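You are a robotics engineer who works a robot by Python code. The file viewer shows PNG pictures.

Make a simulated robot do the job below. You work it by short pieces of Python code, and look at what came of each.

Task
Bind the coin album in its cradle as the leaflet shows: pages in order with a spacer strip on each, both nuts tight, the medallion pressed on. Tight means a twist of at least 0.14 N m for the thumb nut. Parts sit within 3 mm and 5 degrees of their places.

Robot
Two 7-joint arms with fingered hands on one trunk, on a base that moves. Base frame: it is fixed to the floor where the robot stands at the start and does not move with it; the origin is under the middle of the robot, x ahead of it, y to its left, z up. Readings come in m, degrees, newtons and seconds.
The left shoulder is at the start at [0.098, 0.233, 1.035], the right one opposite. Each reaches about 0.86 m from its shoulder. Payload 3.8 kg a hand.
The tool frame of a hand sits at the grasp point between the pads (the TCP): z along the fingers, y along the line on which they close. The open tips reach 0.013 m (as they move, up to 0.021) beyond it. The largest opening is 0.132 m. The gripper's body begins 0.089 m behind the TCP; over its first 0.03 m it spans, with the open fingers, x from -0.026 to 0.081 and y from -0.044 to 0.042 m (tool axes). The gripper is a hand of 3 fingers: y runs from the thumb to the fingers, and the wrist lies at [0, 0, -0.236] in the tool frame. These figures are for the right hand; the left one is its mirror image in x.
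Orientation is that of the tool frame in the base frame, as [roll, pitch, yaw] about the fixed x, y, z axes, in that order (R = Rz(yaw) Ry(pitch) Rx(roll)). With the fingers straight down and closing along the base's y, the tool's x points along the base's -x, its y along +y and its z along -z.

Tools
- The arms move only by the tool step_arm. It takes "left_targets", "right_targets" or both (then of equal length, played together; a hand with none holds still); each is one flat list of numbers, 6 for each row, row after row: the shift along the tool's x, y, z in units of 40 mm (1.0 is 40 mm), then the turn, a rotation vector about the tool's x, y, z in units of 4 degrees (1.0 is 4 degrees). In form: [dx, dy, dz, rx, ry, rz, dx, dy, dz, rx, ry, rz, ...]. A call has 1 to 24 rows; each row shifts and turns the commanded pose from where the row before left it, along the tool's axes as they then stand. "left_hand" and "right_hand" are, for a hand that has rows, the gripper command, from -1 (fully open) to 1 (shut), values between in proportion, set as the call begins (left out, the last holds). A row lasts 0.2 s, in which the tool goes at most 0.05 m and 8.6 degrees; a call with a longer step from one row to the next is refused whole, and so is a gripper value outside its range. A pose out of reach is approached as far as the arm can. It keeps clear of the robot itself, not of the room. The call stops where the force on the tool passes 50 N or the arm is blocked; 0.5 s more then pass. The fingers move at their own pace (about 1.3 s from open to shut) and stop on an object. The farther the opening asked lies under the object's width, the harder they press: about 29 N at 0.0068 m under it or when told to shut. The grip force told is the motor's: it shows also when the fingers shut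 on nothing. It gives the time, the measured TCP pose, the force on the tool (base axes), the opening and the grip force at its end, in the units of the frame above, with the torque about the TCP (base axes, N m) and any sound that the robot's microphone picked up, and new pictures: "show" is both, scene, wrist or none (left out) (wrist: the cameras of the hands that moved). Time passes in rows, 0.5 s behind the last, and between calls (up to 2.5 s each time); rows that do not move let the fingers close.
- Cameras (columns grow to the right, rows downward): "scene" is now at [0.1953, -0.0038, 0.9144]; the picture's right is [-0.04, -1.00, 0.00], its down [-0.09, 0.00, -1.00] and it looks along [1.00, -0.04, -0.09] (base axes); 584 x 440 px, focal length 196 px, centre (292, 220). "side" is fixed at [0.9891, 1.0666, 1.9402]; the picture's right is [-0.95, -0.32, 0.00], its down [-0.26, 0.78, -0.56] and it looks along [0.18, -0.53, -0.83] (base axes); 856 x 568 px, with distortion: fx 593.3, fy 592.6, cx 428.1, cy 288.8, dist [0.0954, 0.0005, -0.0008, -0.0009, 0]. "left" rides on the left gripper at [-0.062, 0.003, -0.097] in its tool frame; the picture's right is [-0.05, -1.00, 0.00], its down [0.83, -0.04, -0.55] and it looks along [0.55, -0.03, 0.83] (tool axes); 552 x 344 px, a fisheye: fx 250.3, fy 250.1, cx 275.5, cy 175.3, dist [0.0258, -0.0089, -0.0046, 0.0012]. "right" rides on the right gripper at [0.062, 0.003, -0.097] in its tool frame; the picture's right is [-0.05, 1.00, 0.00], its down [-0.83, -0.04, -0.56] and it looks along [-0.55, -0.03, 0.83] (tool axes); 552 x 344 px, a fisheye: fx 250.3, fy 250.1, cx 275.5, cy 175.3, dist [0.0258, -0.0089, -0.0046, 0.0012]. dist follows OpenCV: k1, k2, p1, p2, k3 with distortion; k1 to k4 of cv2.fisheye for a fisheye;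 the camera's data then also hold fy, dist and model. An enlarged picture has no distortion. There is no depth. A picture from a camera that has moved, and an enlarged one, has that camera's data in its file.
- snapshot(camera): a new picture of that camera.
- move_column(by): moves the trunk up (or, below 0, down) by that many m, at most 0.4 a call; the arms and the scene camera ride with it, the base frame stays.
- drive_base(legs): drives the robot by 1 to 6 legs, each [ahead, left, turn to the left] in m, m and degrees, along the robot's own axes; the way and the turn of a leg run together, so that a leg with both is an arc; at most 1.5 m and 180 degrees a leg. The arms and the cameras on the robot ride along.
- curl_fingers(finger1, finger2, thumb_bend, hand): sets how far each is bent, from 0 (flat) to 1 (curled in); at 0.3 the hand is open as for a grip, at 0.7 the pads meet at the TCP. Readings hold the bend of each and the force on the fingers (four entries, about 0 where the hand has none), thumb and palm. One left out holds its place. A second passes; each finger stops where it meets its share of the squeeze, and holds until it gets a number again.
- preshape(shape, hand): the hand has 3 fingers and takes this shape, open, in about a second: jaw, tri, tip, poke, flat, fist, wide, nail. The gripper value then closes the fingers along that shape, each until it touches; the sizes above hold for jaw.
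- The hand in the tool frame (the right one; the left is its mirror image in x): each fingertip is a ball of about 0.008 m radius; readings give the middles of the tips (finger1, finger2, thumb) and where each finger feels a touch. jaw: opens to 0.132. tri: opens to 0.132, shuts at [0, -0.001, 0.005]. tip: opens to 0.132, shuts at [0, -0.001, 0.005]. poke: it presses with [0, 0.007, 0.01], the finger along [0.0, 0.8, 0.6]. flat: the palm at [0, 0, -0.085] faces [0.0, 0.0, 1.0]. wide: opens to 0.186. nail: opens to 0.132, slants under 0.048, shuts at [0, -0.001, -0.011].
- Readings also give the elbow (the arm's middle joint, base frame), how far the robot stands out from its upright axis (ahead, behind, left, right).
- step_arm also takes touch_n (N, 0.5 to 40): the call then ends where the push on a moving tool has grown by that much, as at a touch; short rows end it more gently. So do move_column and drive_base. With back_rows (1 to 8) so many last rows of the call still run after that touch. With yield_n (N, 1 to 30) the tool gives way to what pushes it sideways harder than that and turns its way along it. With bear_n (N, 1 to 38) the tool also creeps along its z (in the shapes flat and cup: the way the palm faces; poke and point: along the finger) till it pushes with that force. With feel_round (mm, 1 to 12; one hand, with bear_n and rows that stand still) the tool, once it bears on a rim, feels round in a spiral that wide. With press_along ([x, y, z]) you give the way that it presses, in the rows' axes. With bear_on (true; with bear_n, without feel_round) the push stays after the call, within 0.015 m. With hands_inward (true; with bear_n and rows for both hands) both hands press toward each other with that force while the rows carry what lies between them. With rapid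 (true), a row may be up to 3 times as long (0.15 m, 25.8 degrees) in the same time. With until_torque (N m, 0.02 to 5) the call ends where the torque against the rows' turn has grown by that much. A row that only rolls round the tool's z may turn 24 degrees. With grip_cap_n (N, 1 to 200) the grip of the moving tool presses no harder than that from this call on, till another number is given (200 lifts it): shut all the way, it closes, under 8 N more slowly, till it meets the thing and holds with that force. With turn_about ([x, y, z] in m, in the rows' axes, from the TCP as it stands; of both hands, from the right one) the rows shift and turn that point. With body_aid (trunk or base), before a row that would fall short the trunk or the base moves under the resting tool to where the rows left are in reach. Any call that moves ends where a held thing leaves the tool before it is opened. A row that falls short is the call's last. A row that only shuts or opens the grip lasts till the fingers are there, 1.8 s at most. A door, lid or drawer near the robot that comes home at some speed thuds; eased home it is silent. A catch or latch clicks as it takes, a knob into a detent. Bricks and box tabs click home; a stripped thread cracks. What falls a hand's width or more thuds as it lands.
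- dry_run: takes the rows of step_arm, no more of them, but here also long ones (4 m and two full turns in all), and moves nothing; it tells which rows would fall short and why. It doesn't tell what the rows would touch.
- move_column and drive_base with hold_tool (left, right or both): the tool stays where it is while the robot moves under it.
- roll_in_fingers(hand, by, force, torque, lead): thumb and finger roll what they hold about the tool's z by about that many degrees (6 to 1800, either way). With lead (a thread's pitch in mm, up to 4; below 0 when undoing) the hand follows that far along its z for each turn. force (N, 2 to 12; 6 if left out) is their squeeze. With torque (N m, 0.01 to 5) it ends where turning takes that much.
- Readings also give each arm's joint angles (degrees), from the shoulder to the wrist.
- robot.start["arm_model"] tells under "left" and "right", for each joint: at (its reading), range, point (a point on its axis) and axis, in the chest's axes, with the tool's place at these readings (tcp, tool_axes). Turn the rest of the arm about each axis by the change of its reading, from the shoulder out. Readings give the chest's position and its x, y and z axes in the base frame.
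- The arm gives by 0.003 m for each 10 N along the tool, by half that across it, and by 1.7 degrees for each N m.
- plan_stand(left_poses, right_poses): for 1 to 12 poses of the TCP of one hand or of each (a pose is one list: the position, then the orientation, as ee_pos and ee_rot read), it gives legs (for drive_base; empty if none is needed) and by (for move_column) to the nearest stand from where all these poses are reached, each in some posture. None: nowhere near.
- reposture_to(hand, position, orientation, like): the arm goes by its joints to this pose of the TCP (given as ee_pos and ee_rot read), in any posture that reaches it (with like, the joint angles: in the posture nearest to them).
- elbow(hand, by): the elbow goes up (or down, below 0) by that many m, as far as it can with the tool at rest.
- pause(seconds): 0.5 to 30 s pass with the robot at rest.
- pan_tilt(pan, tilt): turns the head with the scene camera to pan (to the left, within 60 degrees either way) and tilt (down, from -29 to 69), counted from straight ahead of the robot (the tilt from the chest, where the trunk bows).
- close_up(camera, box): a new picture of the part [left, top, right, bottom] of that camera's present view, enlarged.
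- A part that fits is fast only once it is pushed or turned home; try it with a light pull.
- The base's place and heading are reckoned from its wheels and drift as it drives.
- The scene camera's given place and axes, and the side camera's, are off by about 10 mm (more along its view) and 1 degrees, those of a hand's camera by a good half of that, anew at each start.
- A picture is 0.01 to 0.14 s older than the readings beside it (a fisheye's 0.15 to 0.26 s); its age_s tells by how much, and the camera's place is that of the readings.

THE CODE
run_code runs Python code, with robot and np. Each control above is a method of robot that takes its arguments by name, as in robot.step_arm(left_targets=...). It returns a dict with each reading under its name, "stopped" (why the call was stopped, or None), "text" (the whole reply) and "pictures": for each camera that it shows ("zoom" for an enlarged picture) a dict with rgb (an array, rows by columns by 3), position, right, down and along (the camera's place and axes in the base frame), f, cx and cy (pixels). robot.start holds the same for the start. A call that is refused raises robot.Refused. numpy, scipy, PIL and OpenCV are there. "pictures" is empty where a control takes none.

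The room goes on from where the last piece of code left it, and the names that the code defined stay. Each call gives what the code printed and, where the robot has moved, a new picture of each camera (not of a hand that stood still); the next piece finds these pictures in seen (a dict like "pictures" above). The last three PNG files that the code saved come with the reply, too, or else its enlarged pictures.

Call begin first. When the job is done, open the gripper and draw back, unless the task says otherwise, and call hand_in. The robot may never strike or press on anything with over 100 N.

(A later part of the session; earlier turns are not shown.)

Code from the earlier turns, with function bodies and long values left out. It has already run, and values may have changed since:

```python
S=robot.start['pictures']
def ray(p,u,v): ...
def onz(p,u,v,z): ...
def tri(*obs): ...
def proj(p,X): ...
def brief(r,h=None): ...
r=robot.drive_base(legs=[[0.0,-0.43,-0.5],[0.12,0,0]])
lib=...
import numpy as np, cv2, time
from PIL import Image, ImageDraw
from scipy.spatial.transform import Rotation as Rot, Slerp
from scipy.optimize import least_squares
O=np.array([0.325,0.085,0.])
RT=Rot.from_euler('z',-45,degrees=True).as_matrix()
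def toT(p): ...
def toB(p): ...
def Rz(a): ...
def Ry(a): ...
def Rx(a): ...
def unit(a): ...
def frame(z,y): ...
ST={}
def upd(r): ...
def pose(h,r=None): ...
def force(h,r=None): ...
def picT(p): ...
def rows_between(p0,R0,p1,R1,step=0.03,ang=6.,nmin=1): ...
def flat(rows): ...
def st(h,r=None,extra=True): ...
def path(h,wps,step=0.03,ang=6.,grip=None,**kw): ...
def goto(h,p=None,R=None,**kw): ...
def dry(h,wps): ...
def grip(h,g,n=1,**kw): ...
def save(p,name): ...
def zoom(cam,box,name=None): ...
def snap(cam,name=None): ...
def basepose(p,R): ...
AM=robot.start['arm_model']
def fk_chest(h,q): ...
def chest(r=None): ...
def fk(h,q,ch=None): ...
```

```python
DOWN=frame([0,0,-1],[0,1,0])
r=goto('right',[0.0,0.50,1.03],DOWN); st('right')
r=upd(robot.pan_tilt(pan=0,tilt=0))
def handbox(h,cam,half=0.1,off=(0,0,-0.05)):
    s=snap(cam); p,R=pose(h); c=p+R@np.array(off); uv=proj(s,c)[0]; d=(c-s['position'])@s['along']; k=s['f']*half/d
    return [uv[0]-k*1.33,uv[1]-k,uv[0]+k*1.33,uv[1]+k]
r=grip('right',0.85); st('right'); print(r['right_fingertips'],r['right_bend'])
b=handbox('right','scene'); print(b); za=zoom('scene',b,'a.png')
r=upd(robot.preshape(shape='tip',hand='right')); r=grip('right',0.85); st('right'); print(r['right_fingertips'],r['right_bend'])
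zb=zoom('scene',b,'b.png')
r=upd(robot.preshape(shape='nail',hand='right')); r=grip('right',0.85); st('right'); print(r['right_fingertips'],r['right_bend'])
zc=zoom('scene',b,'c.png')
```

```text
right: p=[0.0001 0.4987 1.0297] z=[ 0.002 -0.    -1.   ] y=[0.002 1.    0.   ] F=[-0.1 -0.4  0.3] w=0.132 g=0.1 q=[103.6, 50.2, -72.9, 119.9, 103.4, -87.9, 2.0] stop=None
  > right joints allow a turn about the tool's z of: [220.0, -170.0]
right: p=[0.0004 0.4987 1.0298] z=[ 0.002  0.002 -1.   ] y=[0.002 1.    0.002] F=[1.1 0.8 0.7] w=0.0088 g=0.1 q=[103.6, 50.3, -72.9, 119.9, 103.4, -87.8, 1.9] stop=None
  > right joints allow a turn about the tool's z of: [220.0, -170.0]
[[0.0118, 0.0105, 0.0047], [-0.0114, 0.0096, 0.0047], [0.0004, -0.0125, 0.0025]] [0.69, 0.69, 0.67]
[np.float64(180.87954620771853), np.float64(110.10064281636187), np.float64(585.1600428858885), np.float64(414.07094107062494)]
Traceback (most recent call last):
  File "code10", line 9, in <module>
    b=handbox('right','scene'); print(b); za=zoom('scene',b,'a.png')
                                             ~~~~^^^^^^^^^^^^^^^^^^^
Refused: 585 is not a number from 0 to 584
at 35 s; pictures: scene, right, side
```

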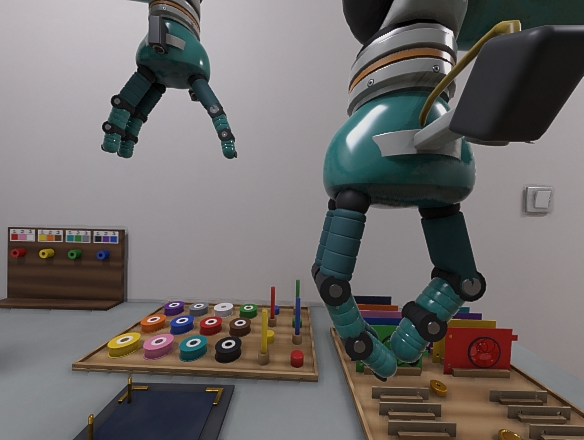

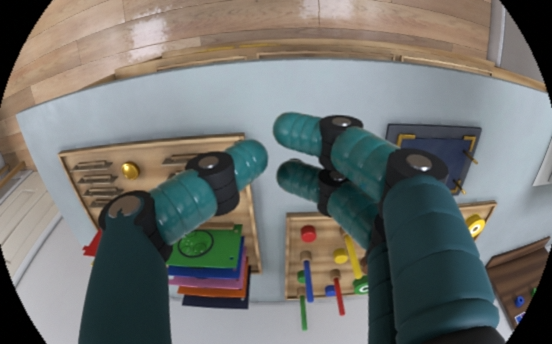

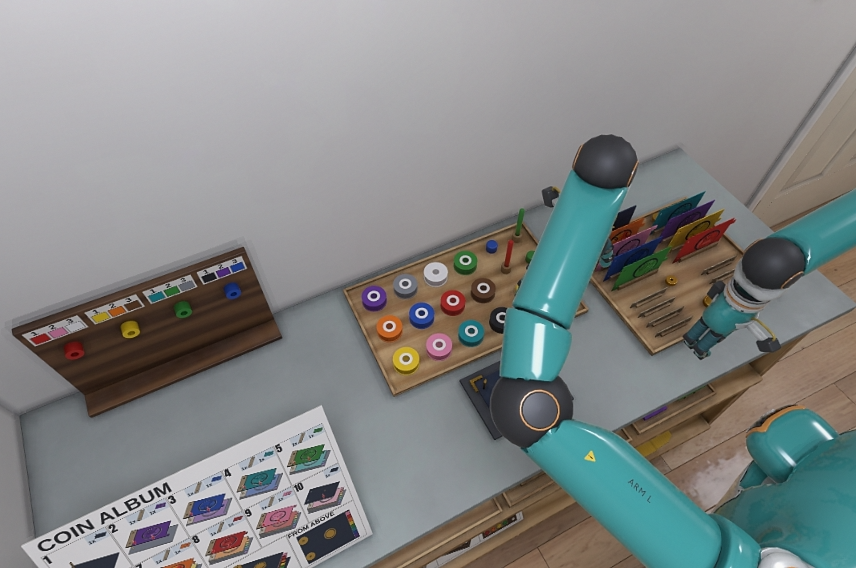

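```python
SZ={'scene':(584,440),'side':(856,568),'left':(552,344),'right':(552,344)}
def zoom(cam,box,name=None):
    W,H=SZ[cam]; b=[int(round(min(max(box[0],0),W-8))),int(round(min(max(box[1],0),H-8))),int(round(min(max(box[2],8),W))),int(round(min(max(box[3],8),H)))]
    p=picT(robot.close_up(camera=cam,box=b)['pictures']['zoom'])
    if name: save(p,name)
    return p
r=goto('right',[0.10,0.55,1.03],DOWN); st('right')
b=handbox('right','scene',0.085,(0,0,-0.06)); 
def grid(p,h):
    im=Image.fromarray(p['rgb']); d=ImageDraw.Draw(im); P,R=pose(h)
    for y in np.arange(-0.06,0.061,0.02):
        d.line([tuple(x) for x in proj(p,[P+R@[0,y,-0.14],P+R@[0,y,0.02]])],fill=(255,0,0))
    for z in np.arange(-0.14,0.021,0.02):
        d.line([tuple(x) for x in proj(p,[P+R@[0,-.06,z],P+R@[0,.06,z]])],fill=(255,0,0))
    return im
ims=[];ws=[]
for sh in('jaw','tip','nail'):
    r=upd(robot.preshape(shape=sh,hand='right')); r=grip('right',0.85,2); print(sh,r['right_width'],r['right_fingertips'],r['right_bend'])
    ims.append(np.array(grid(zoom('scene',b),'right'))); ws.append(snap('right')['rgb'])
Image.fromarray(np.hstack(ims)).save('a.png'); Image.fromarray(np.hstack(ws)).save('b.png')
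```

```text
right: p=[0.0993 0.5502 1.0297] z=[-0.003  0.    -1.   ] y=[0. 1. 0.] F=[-0.8  0.4 -0.1] w=0.0087 g=0.0 q=[104.4, 37.4, -74.3, 91.7, 100.7, -91.0, -13.5] stop=None
  > right joints allow a turn about the tool's z of: [190.0, -160.0]
jaw 0.0075 [[0.0121, 0.0097, 0.0044], [-0.0113, 0.0101, 0.0048], [0.0002, -0.0114, 0.0028]] [0.69, 0.69, 0.67]
tip 0.0105 [[0.0117, 0.0128, 0.0047], [-0.0118, 0.0128, 0.0047], [0.0001, -0.0152, 0.0043]] [0.67, 0.67, 0.66]
nail 0.0108 [[0.0116, 0.0129, -0.0115], [-0.0119, 0.0134, -0.0112], [-0.0002, -0.0144, -0.0121]] [0.72, 0.72, 0.57]
at 47 s; pictures: scene, right, side, a.png, b.png
```

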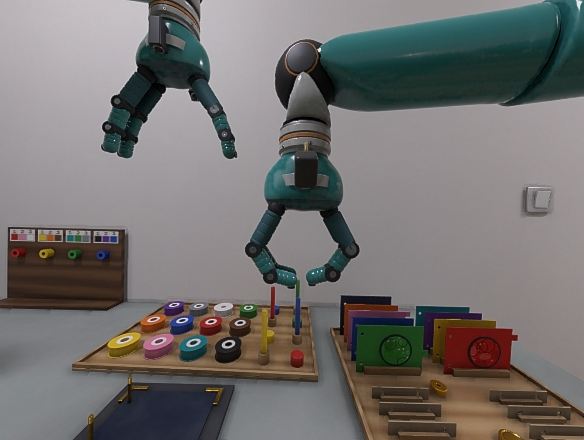

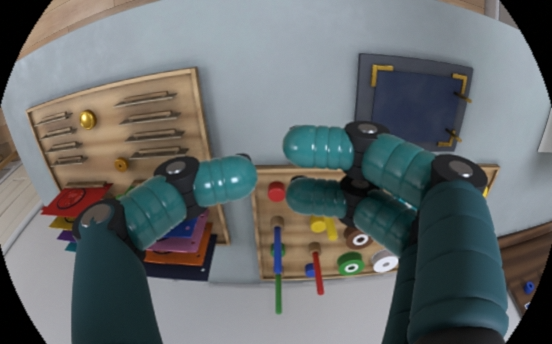

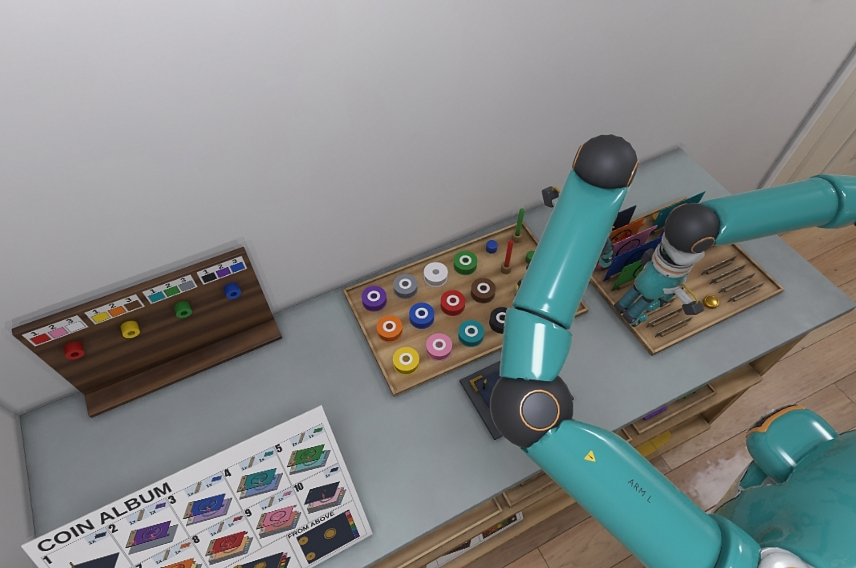

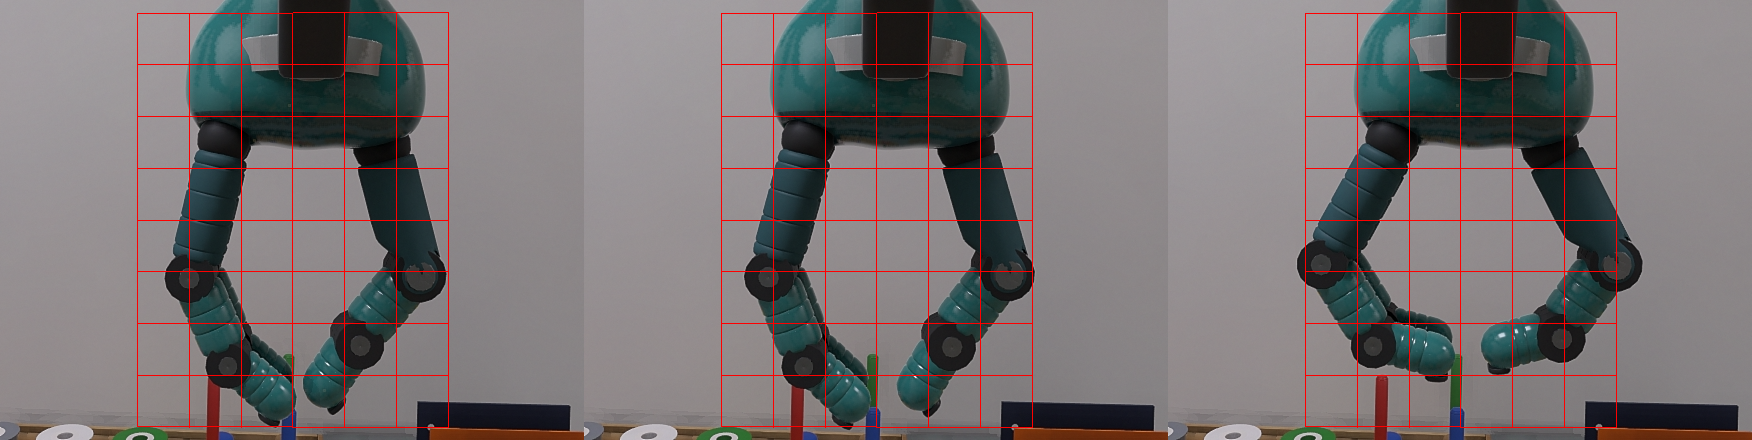

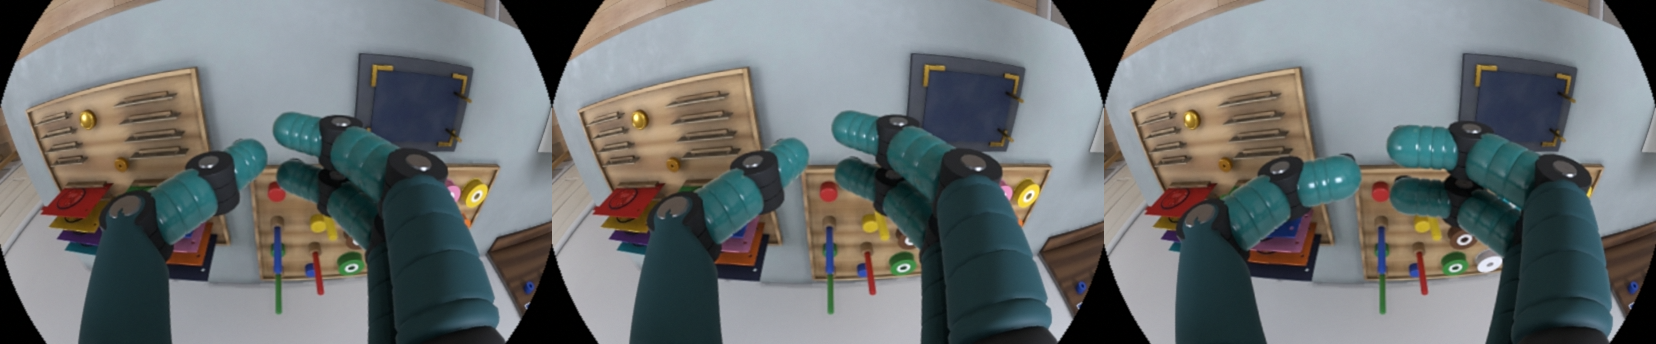

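```python
print('feet',onz(S['side'],783,403,0.02),onz(S['side'],784,460,0.02))
print('feet L',onz(S['left'],280,130,0.02))
for z in(0.3,0.4,0.45,0.5): print(z,onz(S['side'],834,345,z),onz(S['side'],837,420,z),onz(S['left'],290,150,z))
r=upd(robot.preshape(shape='jaw',hand='right'))
# left hand looks at the robot from the side
r=goto('left',[0.02,0.95,1.12],frame([-0.1,-0.45,-0.9],[0,1,0])); st('left')
zoom('left',[150,60,480,344],'a.png')
```

```text
feet [ 0.1282 -0.1122  0.02  ] [0.1269 0.0909 0.02  ]
feet L [0.0612 0.1198 0.02  ]
0.3 [ 0.1164 -0.1881  0.3   ] [0.1195 0.0648 0.3   ] [0.1005 0.0884 0.3   ]
0.4 [ 0.1696 -0.1116  0.4   ] [0.1725 0.1259 0.4   ] [0.1532 0.0978 0.4   ]
0.45 [ 0.1962 -0.0733  0.45  ] [0.199  0.1564 0.45  ] [0.1795 0.1025 0.45  ]
0.5 [ 0.2228 -0.0351  0.5   ] [0.2255 0.187  0.5   ] [0.2058 0.1072 0.5   ]
left: p=[0.0175 0.9494 1.1195] z=[-0.097 -0.448 -0.889] y=[-0.048  0.894 -0.445] F=[ 0.9  0.1 -0.3] w=0.1322 g=0.0 q=[83.2, 104.4, -63.8, 96.0, -45.4, 95.5, -71.4] stop=None
  > left joints allow a turn about the tool's z of: [100.0, -240.0]
at 51 s; pictures: scene, right, left, side, a.png
```

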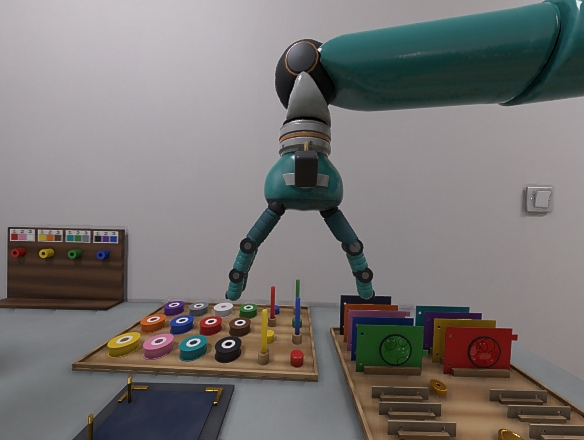

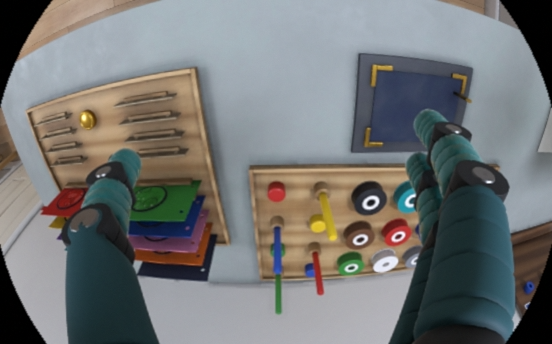

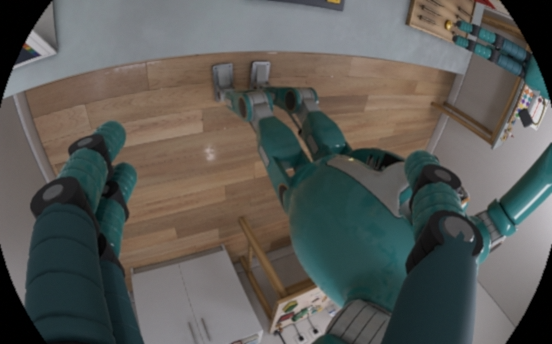

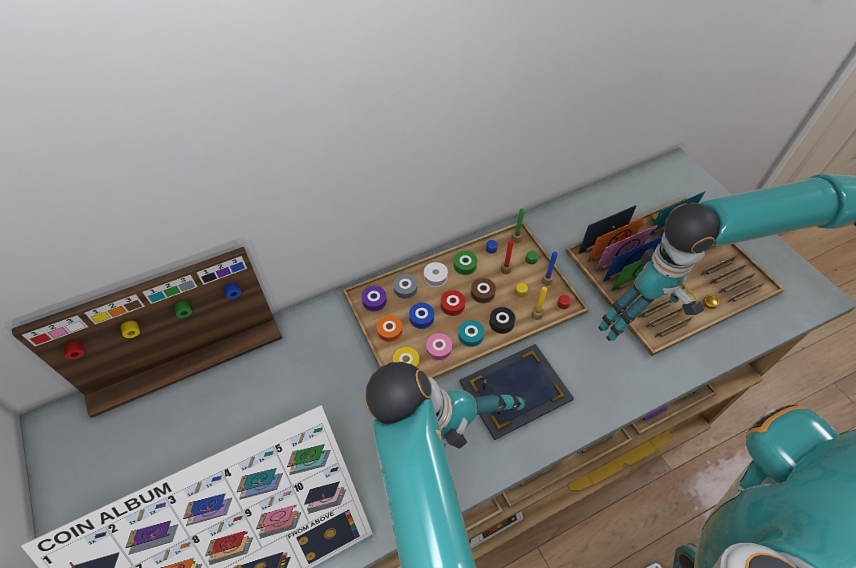

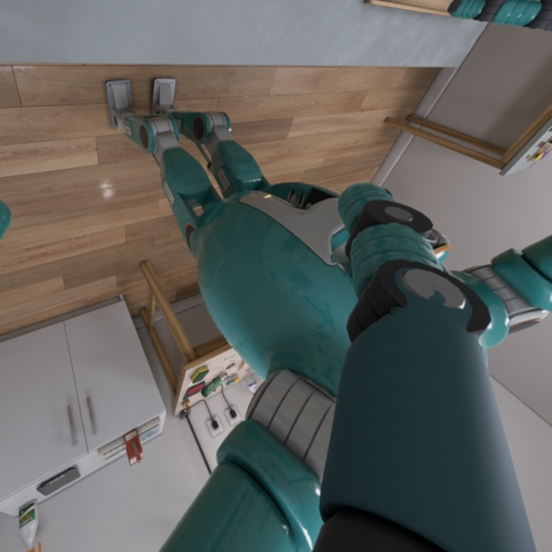

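```python
L=picT(seen['left']); Rr=picT(seen['right']); Sc=picT(seen['scene'])
print('edge',onz(L,275,52,0.795),onz(L,400,62,0.795),onz(L,100,66,0.795))
print('tray FL',tri((Rr,197,67),(L,410,25)))
print('cover top left',tri((Rr,205,279),(Sc,341,296)),'green top left',tri((Rr,194,213),(Sc,359,325)))
def ik(h,p,R,ch,q0,elbow_pref=None):
    rg=np.array(AM[h]['range']); q0=np.clip(np.array(q0,float),rg[:,0]+1,rg[:,1]-1)
    def f(q):
        P,Rq,pts=fk(h,q,ch)
        mid=(rg[:,0]+rg[:,1])/2; half=(rg[:,1]-rg[:,0])/2
        return np.r_[(P-p)*1000,np.degrees(Rot.from_matrix(R.T@Rq).as_rotvec())*2,0.3*((q-mid)/half)**3]
    s=least_squares(f,q0,bounds=(rg[:,0],rg[:,1])); e=f(s.x)
    return s.x,np.linalg.norm(e[:3]),np.linalg.norm(e[3:6])/2,fk(h,s.x,ch)[2][3]
PICK=frame([0,0,-1],[-1,0,0]); PLACE=frame([0,0,-1],[-1,0,0]); LH=frame([0,-1,0],[0,0,-1])
poses=[('right',[0.42,0.36,0.89],PICK),('right',[0.42,0.36,1.0],PICK),('right',[0.39,0.17,0.89],PICK),('right',[0.42,0.23,0.81],PICK),('right',[0.14,0.2,0.815],PICK),('right',[0.14,0.39,0.815],PICK),('right',[0.12,0.53,1.0],DOWN),('left',[0.17,0.53,0.955],LH),('left',[0.17,0.63,0.955],LH),('left',[0.165,0.78,0.82],PLACE),('left',[0.165,0.83,0.84],PLACE)]
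for bu,bv,cx,cz,pit in[(-0.26,0.53,0.0506,1.0257,31),(-0.25,0.53,0.025,1.10,22)]:
    ch=(np.array([bu+cx,bv,cz]),Ry(pit)); print('stand',bu,bv,cz)
    for h,p,R in poses:
        q,ep,er,el=ik(h,np.array(p),R,ch,ST['r'][h+'_joint angles']); print(h,p,np.round(q),round(ep,1),round(er,1),np.round(el,2))
```

```text
edge [-0.0007  0.7896  0.795 ] [-0.0023  0.4286  0.795 ] [0.0066 1.08   0.795 ]
tray FL (array([0.089 , 0.4485, 0.8075]), [0.0114, 0.0114])
cover top left (array([0.355 , 0.4329, 0.9214]), [0.0049, 0.0049]) green top left (array([0.2277, 0.4407, 0.9146]), [0.0044, 0.0044])
stand -0.26 0.53 1.0257
right [0.42, 0.36, 0.89] [ 127.   44.  -82.   46.  100.  -95. -150.] 0.0 0.0 [0.15 0.24 1.09]
right [0.42, 0.36, 1.0] [ 138.   35.  -81.   23.   99. -107. -161.] 0.0 0.0 [0.14 0.3  1.14]
right [0.39, 0.17, 0.89] [ 122.   67.  -81.   56.  100.  -95. -163.] 0.0 0.0 [0.1  0.11 1.09]
right [0.42, 0.23, 0.81] [ 115.   56.  -79.   50.   96.  -89. -160.] 0.0 0.0 [0.13 0.16 1.05]
right [0.14, 0.2, 0.815] [  81.  103.  -48.  129.   99.  -83. -129.] 0.0 0.0 [-0.07 -0.01  1.08]
right [0.14, 0.39, 0.815] [120.  71. -81. 130.  97. -82. -95.] 0.0 0.0 [0.09 0.1  1.09]
right [0.12, 0.53, 1.0] [144.  48. -71. 107. 120. -97.   5.] 0.0 0.0 [0.12 0.24 1.19]
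left [0.17, 0.53, 0.955] [ 57.  55. -20. 123. -57.  39. -50.] 0.0 0.0 [-0.    0.99  0.85]
left [0.17, 0.63, 0.955] [ 44.  66.  -7. 119. -35.  49. -68.] 0.0 0.0 [-0.06  1.04  0.88]
left [0.165, 0.78, 0.82] [112.  89. -77. 127. -82.  83.  64.] 0.0 0.0 [0.01 1.03 1.09]
left [0.165, 0.83, 0.84] [108.  97. -71. 125. -79.  85.  54.] 0.0 0.0 [-0.03  1.05  1.1 ]
stand -0.25 0.53 1.1
right [0.42, 0.36, 0.89] [ 111.   37.  -79.   40.   96.  -90. -153.] 0.0 0.0 [0.14 0.25 1.13]
right [0.42, 0.36, 1.0] [ 122.   35.  -80.   29.   99. -100. -159.] 0.0 0.0 [0.14 0.28 1.18]
right [0.39, 0.17, 0.89] [ 104.   61.  -78.   52.   97.  -89. -165.] 0.0 0.0 [0.09 0.12 1.13]
right [0.42, 0.23, 0.81] [  99.   45.  -74.   38.   91.  -84. -166.] 0.0 0.0 [0.13 0.19 1.08]
right [0.14, 0.2, 0.815] [  79.   94.  -69.  125.   88.  -73. -128.] 0.0 0.0 [-0.06 -0.    1.14]
right [0.14, 0.39, 0.815] [104.  64. -87. 125.  86. -75. -95.] 0.0 0.0 [0.08 0.11 1.13]
right [0.12, 0.53, 1.0] [130.  46. -78. 112. 113. -87.   3.] 0.0 0.0 [0.11 0.23 1.24]
left [0.17, 0.53, 0.955] [ 45.  49. -27. 114. -53.  42. -67.] 0.0 0.0 [-0.04  0.97  0.89]
left [0.17, 0.63, 0.955] [ 36.  58. -16. 111. -38.  54. -78.] 0.0 0.0 [-0.08  1.02  0.92]
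left [0.165, 0.78, 0.82] [ 97.  81. -83. 123. -92.  74.  64.] 0.0 0.0 [0.01 1.02 1.14]
left [0.165, 0.83, 0.84] [ 94.  90. -79. 122. -88.  75.  55.] 0.0 0.0 [-0.03  1.05  1.15]
at 51 s; pictures: none, as the robot has not moved
```

```python
r=goto('left',[0.08,0.80,1.16],DOWN); r=goto('right',[0.05,0.40,1.16],DOWN)
r=upd(robot.drive_base(legs=[[0.078,-0.03,0]])); print(r['robot x, y, heading'],toT(r['robot x, y, heading'][:2]+[0]),r['stopped'])
r=upd(robot.move_column(by=-0.075)); st('left'); st('right'); print(chest(), r['trunk travel left (down, up)'])
r=upd(robot.pan_tilt(pan=0,tilt=30))
```

```text
[0.5095, 0.65, -44.9] [-0.2691  0.53    0.    ] None
left: p=[0.1574 0.7696 1.0868] z=[ 0.002  0.003 -1.   ] y=[-0.     1.     0.003] F=[-0.8  1.  -0.1] w=0.1322 g=0.1 q=[109.6, 77.8, -45.6, 110.1, -66.8, 115.3, -24.4] stop=None
right: p=[0.1257 0.3706 1.0864] z=[ 0.003  0.002 -1.   ] y=[-0.005  1.     0.002] F=[ 0.1 -0.1 -0.7] w=0.1313 g=0.1 q=[113.0, 65.3, -44.1, 114.5, 115.8, -115.1, -6.8] stop=None
(array([-0.2331,  0.5284,  1.1005]), array([[ 0.915 ,  0.0017,  0.4036],
       [-0.0016,  1.    , -0.0007],
       [-0.4036,  0.    ,  0.915 ]])) [-0.4, 0.082]
at 59 s; pictures: scene, right, left, side
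```

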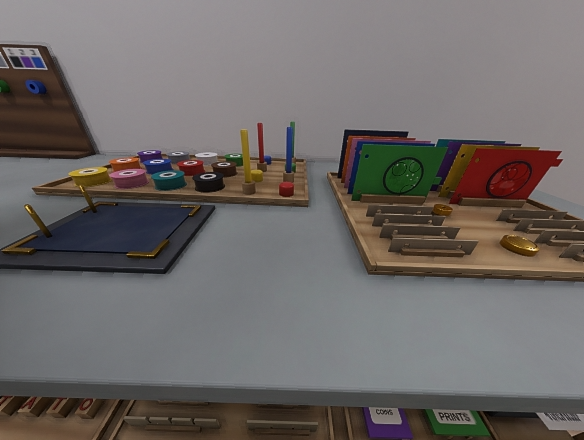

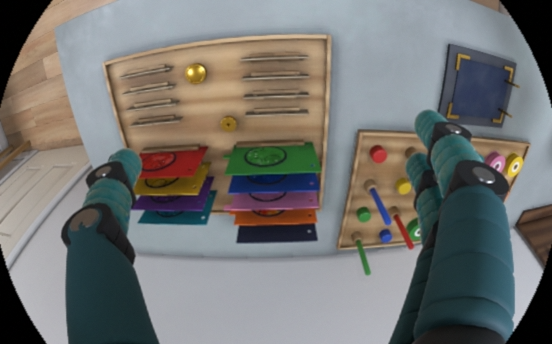

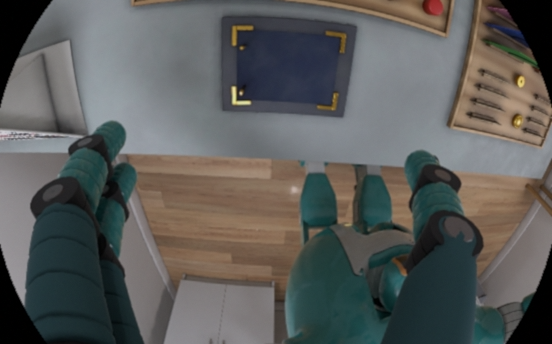

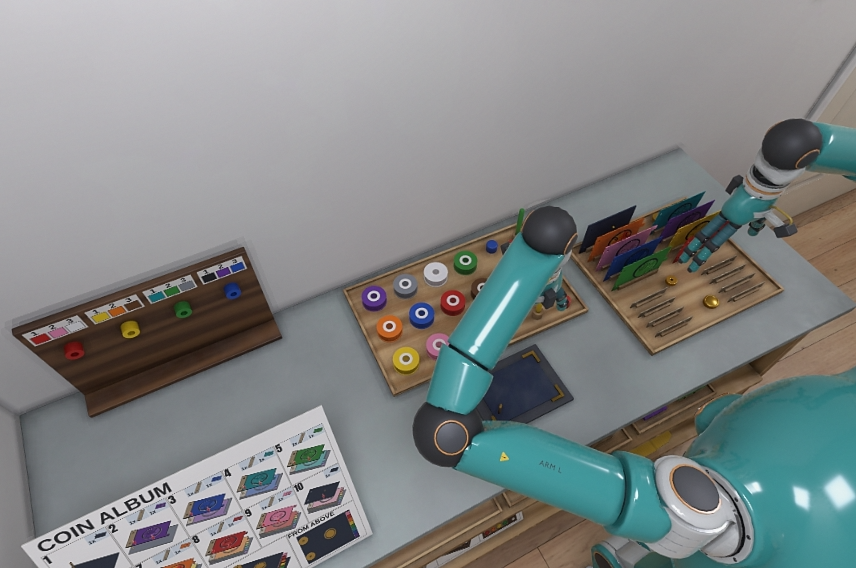

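```python
VIEWS={'left':[],'right':[]}
def view(h,box=(126,22,426,322)):
    r=upd(robot.pause(seconds=0.5))
    z=zoom(h,box); f=snap(h); P,R=pose(h)
    v=dict(z=z,f=f,P=P,R=R,r={k:v for k,v in r.items() if k not in('pictures','text')}); VIEWS[h].append(v); return v
def lookpose(h,target,dist,yaw,tx=0,ty=0):
    # tool down, yawed, tilted about tool x / y; camera axis through target
    R=Rz(yaw)@DOWN@Rx(tx)@Ry(ty); s=1 if h=='right' else -1
    c=np.array([0.062*s,0.003,-0.097]); a=unit([-0.55*s,-0.03,0.83])
    return np.array(target)-R@(c+a*dist),R
tgt=[0.20,0.77,0.81]
plan=[(0.30,0,0,-25),(0.28,45,0,-20),(0.28,90,0,-20),(0.27,90,20,0),(0.27,90,-20,0),(0.30,135,0,-10),(0.27,90,0,-40),(0.26,60,15,-30),(0.26,30,-15,-35)]
for d,yw,tx,ty in plan:
    p,R=lookpose('left',tgt,d,yw,tx,ty); q,ep,er,el=ik('left',p,R,chest(),ST['r']['left_joint angles']); print(p,np.round(R[:,2],2),np.round(q),round(ep,1),round(er,1),np.round(el,2))
tgt=[0.2,0.29,0.82]
planr=[(0.34,0,0,10),(0.33,45,0,20),(0.33,90,0,20),(0.33,90,20,0),(0.33,90,-15,10),(0.32,60,10,35),(0.33,-45,0,20),(0.33,-90,0,25),(0.33,-130,0,30)]
for d,yw,tx,ty in planr:
    p,R=lookpose('right',tgt,d,yw,tx,ty); q,ep,er,el=ik('right',p,R,chest(),ST['r']['right_joint angles']); print(p,np.round(R[:,2],2),np.round(q),round(ep,1),round(er,1),np.round(el,2))
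```

```text
[0.2293 0.776  0.9924] [ 0.42  0.   -0.91] [112.  90. -71. 127. -94.  80. -24.] 0.0 0.0 [-0.03  1.03  1.19]
[0.2247 0.8024 0.9697] [ 0.24  0.24 -0.94] [124.  81. -89. 120. -91.  90.  20.] 0.0 0.0 [0.01 1.   1.22]
[0.1946 0.8104 0.9697] [ 0.    0.34 -0.94] [132.  76. -98. 113. -80.  97.  61.] 0.0 0.0 [0.03 0.97 1.24]
[0.1514 0.8571 0.9285] [ 0.34 -0.   -0.94] [ 35. 107.  -4. 135. -92.  72.  56.] 0.0 0.0 [-0.13  1.07  1.18]
[0.2389 0.8571 0.932 ] [-0.34  0.   -0.94] [ 121.   73. -101.   79.  -61.   97.   28.] 0.0 0.0 [0.05 0.97 1.2 ]
[0.1423 0.8191 0.9786] [-0.12  0.12 -0.98] [126.  88. -89. 118. -69.  97. 101.] 0.0 0.0 [-0.02  1.02  1.22]
[0.1949 0.7544 0.964 ] [ 0.    0.64 -0.77] [ 141.   51. -113.  107.  -77.  101.   73.] 0.0 0.0 [0.08 0.85 1.27]
[0.169  0.8004 0.9482] [ 0.44  0.32 -0.84] [ 123.   84.  -91.  143. -108.   93.   60.] 0.0 0.0 [-0.    1.01  1.21]
[0.2148 0.7407 0.9511] [ 0.39  0.47 -0.79] [ 135.   61. -104.  126. -100.   95.   25.] 0.0 0.0 [0.07 0.9  1.25]
[0.1085 0.2972 1.0253] [-0.17  0.   -0.98] [127.  85. -80. 119. 123. -98. -27.] 0.0 0.0 [-0.01  0.05  1.23]
[0.1583 0.2581 1.0283] [-0.24 -0.24 -0.94] [ 137.   76.  -98.  105.  118. -106.  -80.] 0.0 0.0 [0.02 0.09 1.26]
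[0.1931 0.2379 1.0283] [-0.   -0.34 -0.94] [ 137.   78.  -95.  110.  104. -104. -123.] 0.0 0.0 [0.01 0.08 1.25]
[0.1326 0.1698 0.9849] [ 0.34 -0.   -0.94] [ -12.  102.   54.  130.   96.  -82. -133.] 0.0 0.0 [-0.17 -0.03  1.17]
[0.2441 0.2025 1.0112] [-0.25 -0.17 -0.95] [ 130.   72.  -98.   81.  112. -107. -147.] 0.0 0.0 [0.04 0.1  1.23]
[0.1652 0.3139 1.0205] [-0.16 -0.57 -0.81] [ 145.   54. -109.  103.  116. -107.  -80.] 0.0 0.0 [0.07 0.2  1.29]
[0.1681 0.3317 1.0283] [-0.24  0.24 -0.94] [120.  79. -76. 102. 128. -94.   8.] 0.0 0.0 [0.02 0.06 1.21]
[0.2069 0.3237 1.0321] [-0.    0.42 -0.91] [106.  86. -60. 105. 122. -83.  48.] 0.0 0.0 [-0.01  0.03  1.18]
[0.215  0.2971 1.0342] [ 0.32  0.38 -0.87] [ 91.  96. -44. 119. 109. -71.  91.] 0.0 0.0 [-0.07 -0.    1.17]
at 59 s; pictures: none, as the robot has not moved
```

```python
r=goto('right',[0.12,0.30,1.05],DOWN@Ry(10))
tgt=[0.20,0.77,0.81]
for d,yw,tx,ty in plan:
    p,R=lookpose('left',tgt,d,yw,tx,ty); r=goto('left',p,R); v=view('left'); print(np.round((v['P']-p)*1000,1),np.round(np.degrees(Rot.from_matrix(R.T@v['R']).as_rotvec()),2),r['stopped'],r['left_joint angles'],chest()[0])
def sheet(ps,name,n=3,sz=None):
    ims=[p['rgb'] if isinstance(p,dict) else np.array(p) for p in ps]
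    if sz: ims=[cv2.resize(i,sz,interpolation=cv2.INTER_AREA) for i in ims]
    H=max(i.shape[0] for i in ims);W=max(i.shape[1] for i in ims); m=(len(ims)+n-1)//n
    out=np.zeros((H*m,W*n,3),np.uint8)
    for k,i in enumerate(ims): out[(k//n)*H:(k//n)*H+i.shape[0],(k%n)*W:(k%n)*W+i.shape[1]]=i
    Image.fromarray(out).save(name)
sheet([v['z'] for v in VIEWS['left']],'a.png',3,(420,420))
```

```text
[-0.7 -0.9 -0.9] [-0.16 -0.    0.09] None [90.6, 83.7, -49.9, 126.5, -99.6, 87.2, -24.4] [-0.2387  0.5286  1.1158]
[-1.3  1.6  1.5] [ 0.17 -0.   -0.09] None [95.2, 75.9, -56.4, 119.1, -99.8, 103.4, 18.1] [-0.2386  0.5286  1.1154]
[ 0.5 -0.5 -0.1] [-0.23  0.1   0.19] None [112.3, 73.9, -78.9, 112.3, -86.0, 104.7, 62.2] [-0.2386  0.5286  1.1159]
[-0.   0.6 -1.5] [-0.   -0.26 -0.12] None [99.2, 108.9, -75.5, 138.1, -96.1, 66.8, 57.7] [-0.2345  0.5284  1.1088]
[ 1.   0.  -0.4] [-0.    0.03 -0.09] None [105.3, 72.0, -76.3, 78.2, -71.3, 106.3, 31.5] [-0.2338  0.5293  1.105 ]
[0.2 0.4 1.5] [0.15 0.2  0.3 ] None [112.3, 86.8, -73.5, 118.0, -71.5, 100.8, 102.5] [-0.2338  0.5293  1.105 ]
[-0.5 -1.7 -0.5] [-0.26  0.2  -0.08] None [137.5, 51.6, -110.0, 106.7, -77.9, 102.8, 73.9] [-0.2341  0.5287  1.1049]
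[-2.1  0.5 -0.6] [ 0.2  -0.06  0.2 ] None [139.5, 82.2, -111.9, 143.1, -108.1, 84.8, 62.7] [-0.2339  0.5286  1.1045]
[2.  0.3 0.2] [-0.08  0.09 -0.12] None [139.3, 58.9, -111.2, 124.5, -98.8, 89.3, 25.6] [-0.2346  0.5285  1.1067]
at 82 s; pictures: scene, right, left, side, a.png
```

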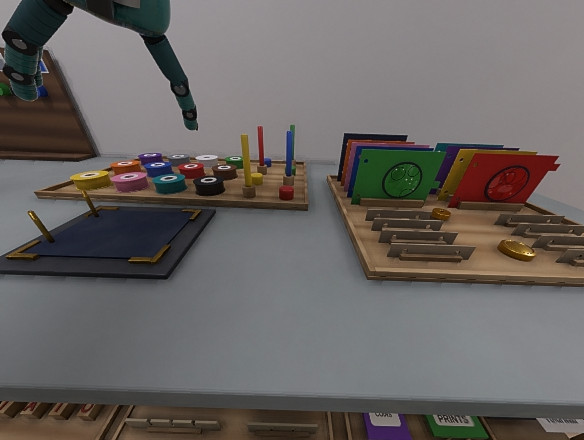

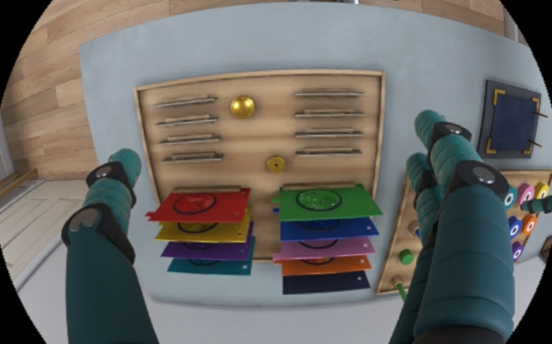

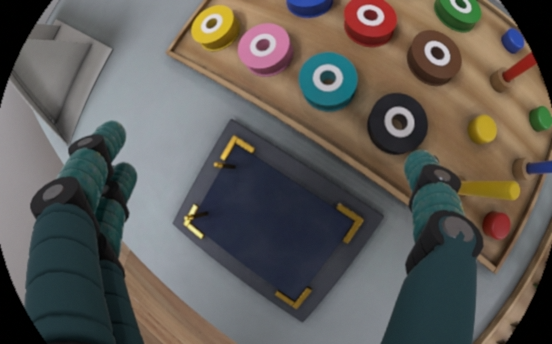

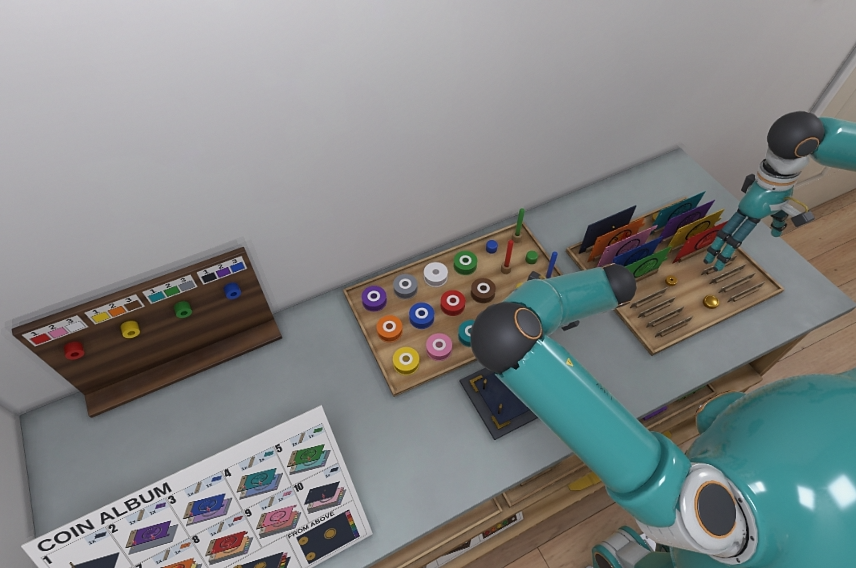

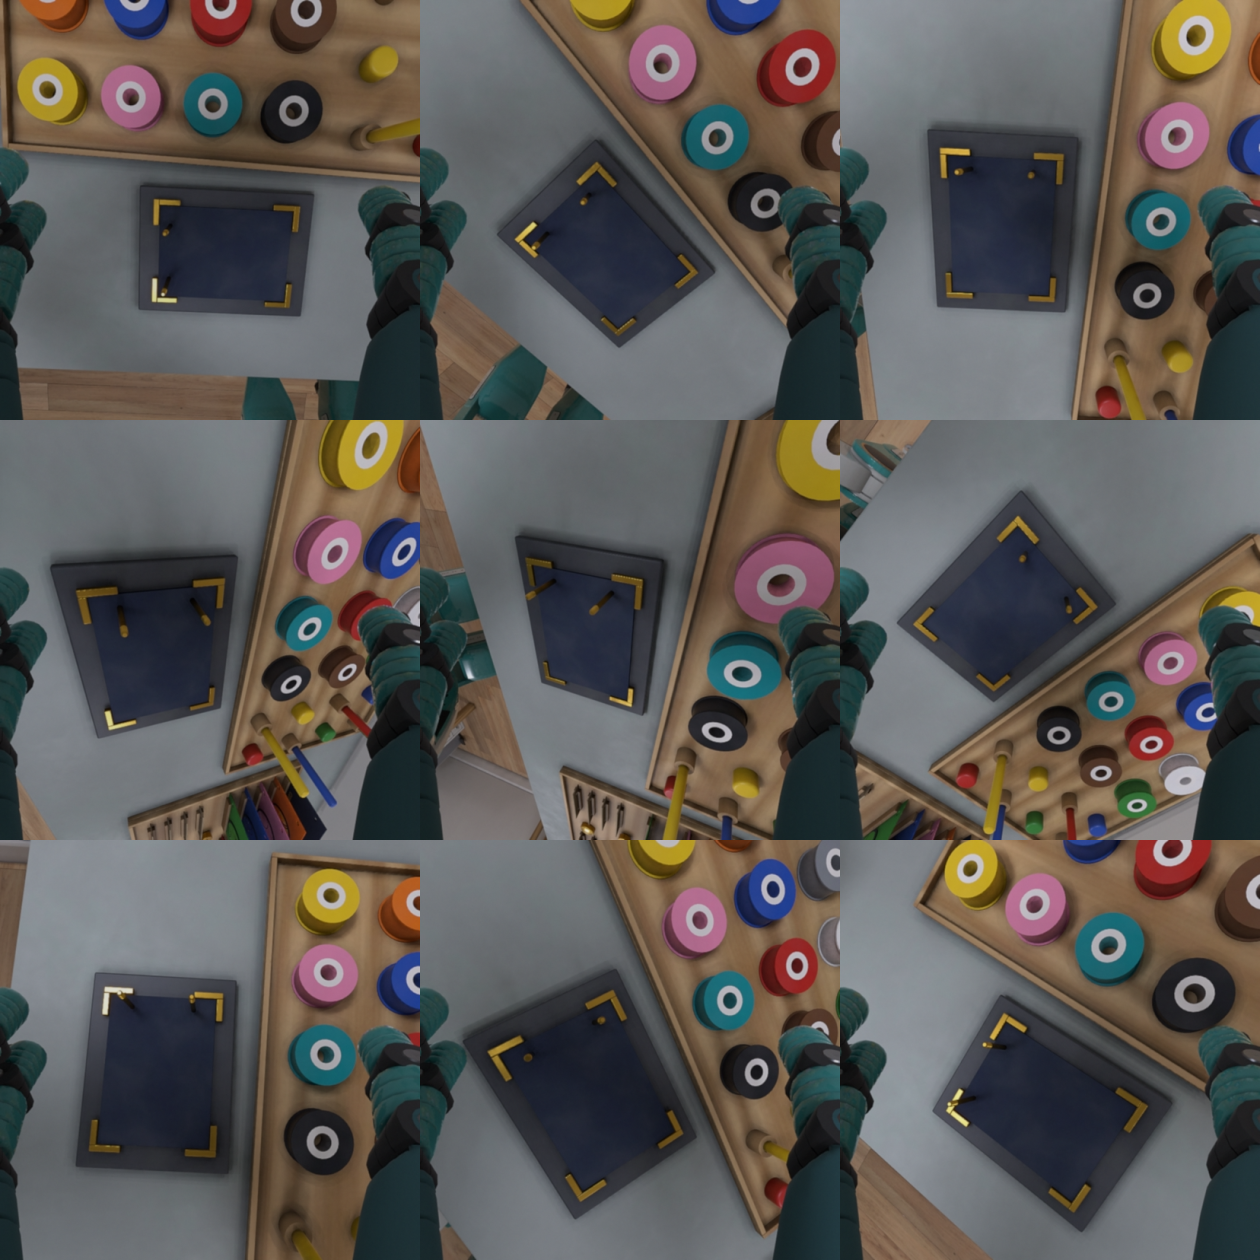

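```python
r=goto('left',[0.14,0.95,1.02],PLACE); st('left')
tgt=[0.2,0.29,0.82]
for d,yw,tx,ty in planr[:8]:
    p,R=lookpose('right',tgt,d,yw,tx,ty); r=goto('right',p,R); v=view('right'); print(np.round((v['P']-p)*1000,1),np.round(np.degrees(Rot.from_matrix(R.T@v['R']).as_rotvec()),2),r['stopped'],r['right_joint angles'],chest()[0])
sheet([v['z'] for v in VIEWS['right']],'a.png',3,(500,500))
tgt=[0.30,0.72,0.83]
planr2=[(0.30,-45,0,0),(0.30,0,0,-10),(0.30,45,0,-15),(0.32,90,0,-20),(0.30,90,20,-10),(0.3,60,-10,-20),(0.3,20,-25,0)]
for d,yw,tx,ty in planr2:
    p,R=lookpose('right',tgt,d,yw,tx,ty); q,ep,er,el=ik('right',p,R,chest(),ST['r']['right_joint angles']); print(p,np.round(R[:,2],2),np.round(q),round(ep,1),round(er,1),np.round(el,2))
```

```text
left: p=[0.1401 0.9507 1.0204] z=[ 0.002 -0.002 -1.   ] y=[-1.     0.002 -0.002] F=[-0.6 -0.8  0.3] w=0.1322 g=0.0 q=[143.9, 109.1, -106.9, 110.5, -71.4, 96.6, 28.6] stop=None
  > left joints allow a turn about the tool's z of: [200.0, -140.0]
[ 0.   0.8 -0.6] [ 0.25 -0.   -0.3 ] None [104.2, 80.3, -53.6, 118.7, 118.5, -107.0, -21.4] [-0.2353  0.5286  1.1088]
[ 0.3 -2.4  1.9] [-0.33 -0.1   0.09] None [127.7, 75.9, -85.6, 104.5, 115.6, -111.1, -78.2] [-0.2329  0.5293  1.1031]
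[-0.7  0.5 -1.3] [ 0.07 -0.1  -0.19] None [133.3, 77.8, -90.9, 110.2, 103.1, -105.6, -122.8] [-0.2326  0.5289  1.0998]
[1.7 0.6 1.7] [-0.1   0.32 -0.01] None [126.0, 117.8, -88.5, 136.4, 95.7, -76.6, -133.6] [-0.2326  0.5289  1.0998]
[-1.4 -1.3 -1. ] [ 0.14 -0.13 -0.12] None [127.5, 72.3, -94.1, 81.6, 110.6, -108.1, -146.9] [-0.2338  0.5295  1.1019]
[ 3.5  2.8 -0.3] [-0.06 -0.03  0.32] None [145.9, 53.2, -111.0, 102.6, 117.0, -106.0, -80.7] [-0.2326  0.5284  1.1014]
[-1.7 -2.6  0.3] [ 0.1   0.1  -0.28] None [147.9, 78.2, -114.1, 102.6, 138.6, -82.8, -3.0] [-0.2333  0.5282  1.1002]
[-0.5  1.   0.3] [-0.04 -0.    0.09] None [146.9, 86.8, -113.9, 105.8, 135.1, -68.7, 36.5] [-0.2326  0.5286  1.1028]
[0.231  0.7976 0.983 ] [ 0.  0. -1.] [139. -15. -90.  11. 118. -89.  10.] 7.4 7.6 [0.02 0.54 1.17]
[0.1714 0.726  0.9626] [ 0.17  0.   -0.98] [134.  10. -81.  70.  98. -86.  -1.] 0.0 0.0 [0.09 0.43 1.2 ]
[0.197  0.6255 0.9509] [ 0.18  0.18 -0.97] [124.  34. -78.  98.  91. -77. -43.] 0.0 0.0 [0.13 0.28 1.19]
[0.2934 0.5542 0.9502] [ 0.    0.34 -0.94] [ 137.   45. -122.   79.  164.  -48.  172.] 13.9 34.0 [0.1  0.23 1.25]
[0.249  0.5914 0.9526] [ 0.34  0.17 -0.93] [ 150.   46. -133.  109.  164.   -7.  172.] 16.0 38.8 [0.07 0.24 1.31]
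[0.2363 0.5839 0.9377] [ 0.03  0.38 -0.93] [111.  43. -70.  95.  98. -72. -73.] 0.0 0.0 [0.13 0.21 1.13]
[0.2229 0.6289 0.9712] [-0.14  0.4  -0.91] [114.  35. -66.  81. 108. -79. -39.] 0.0 0.0 [0.13 0.27 1.14]
at 105 s; pictures: scene, right, left, side, a.png
```

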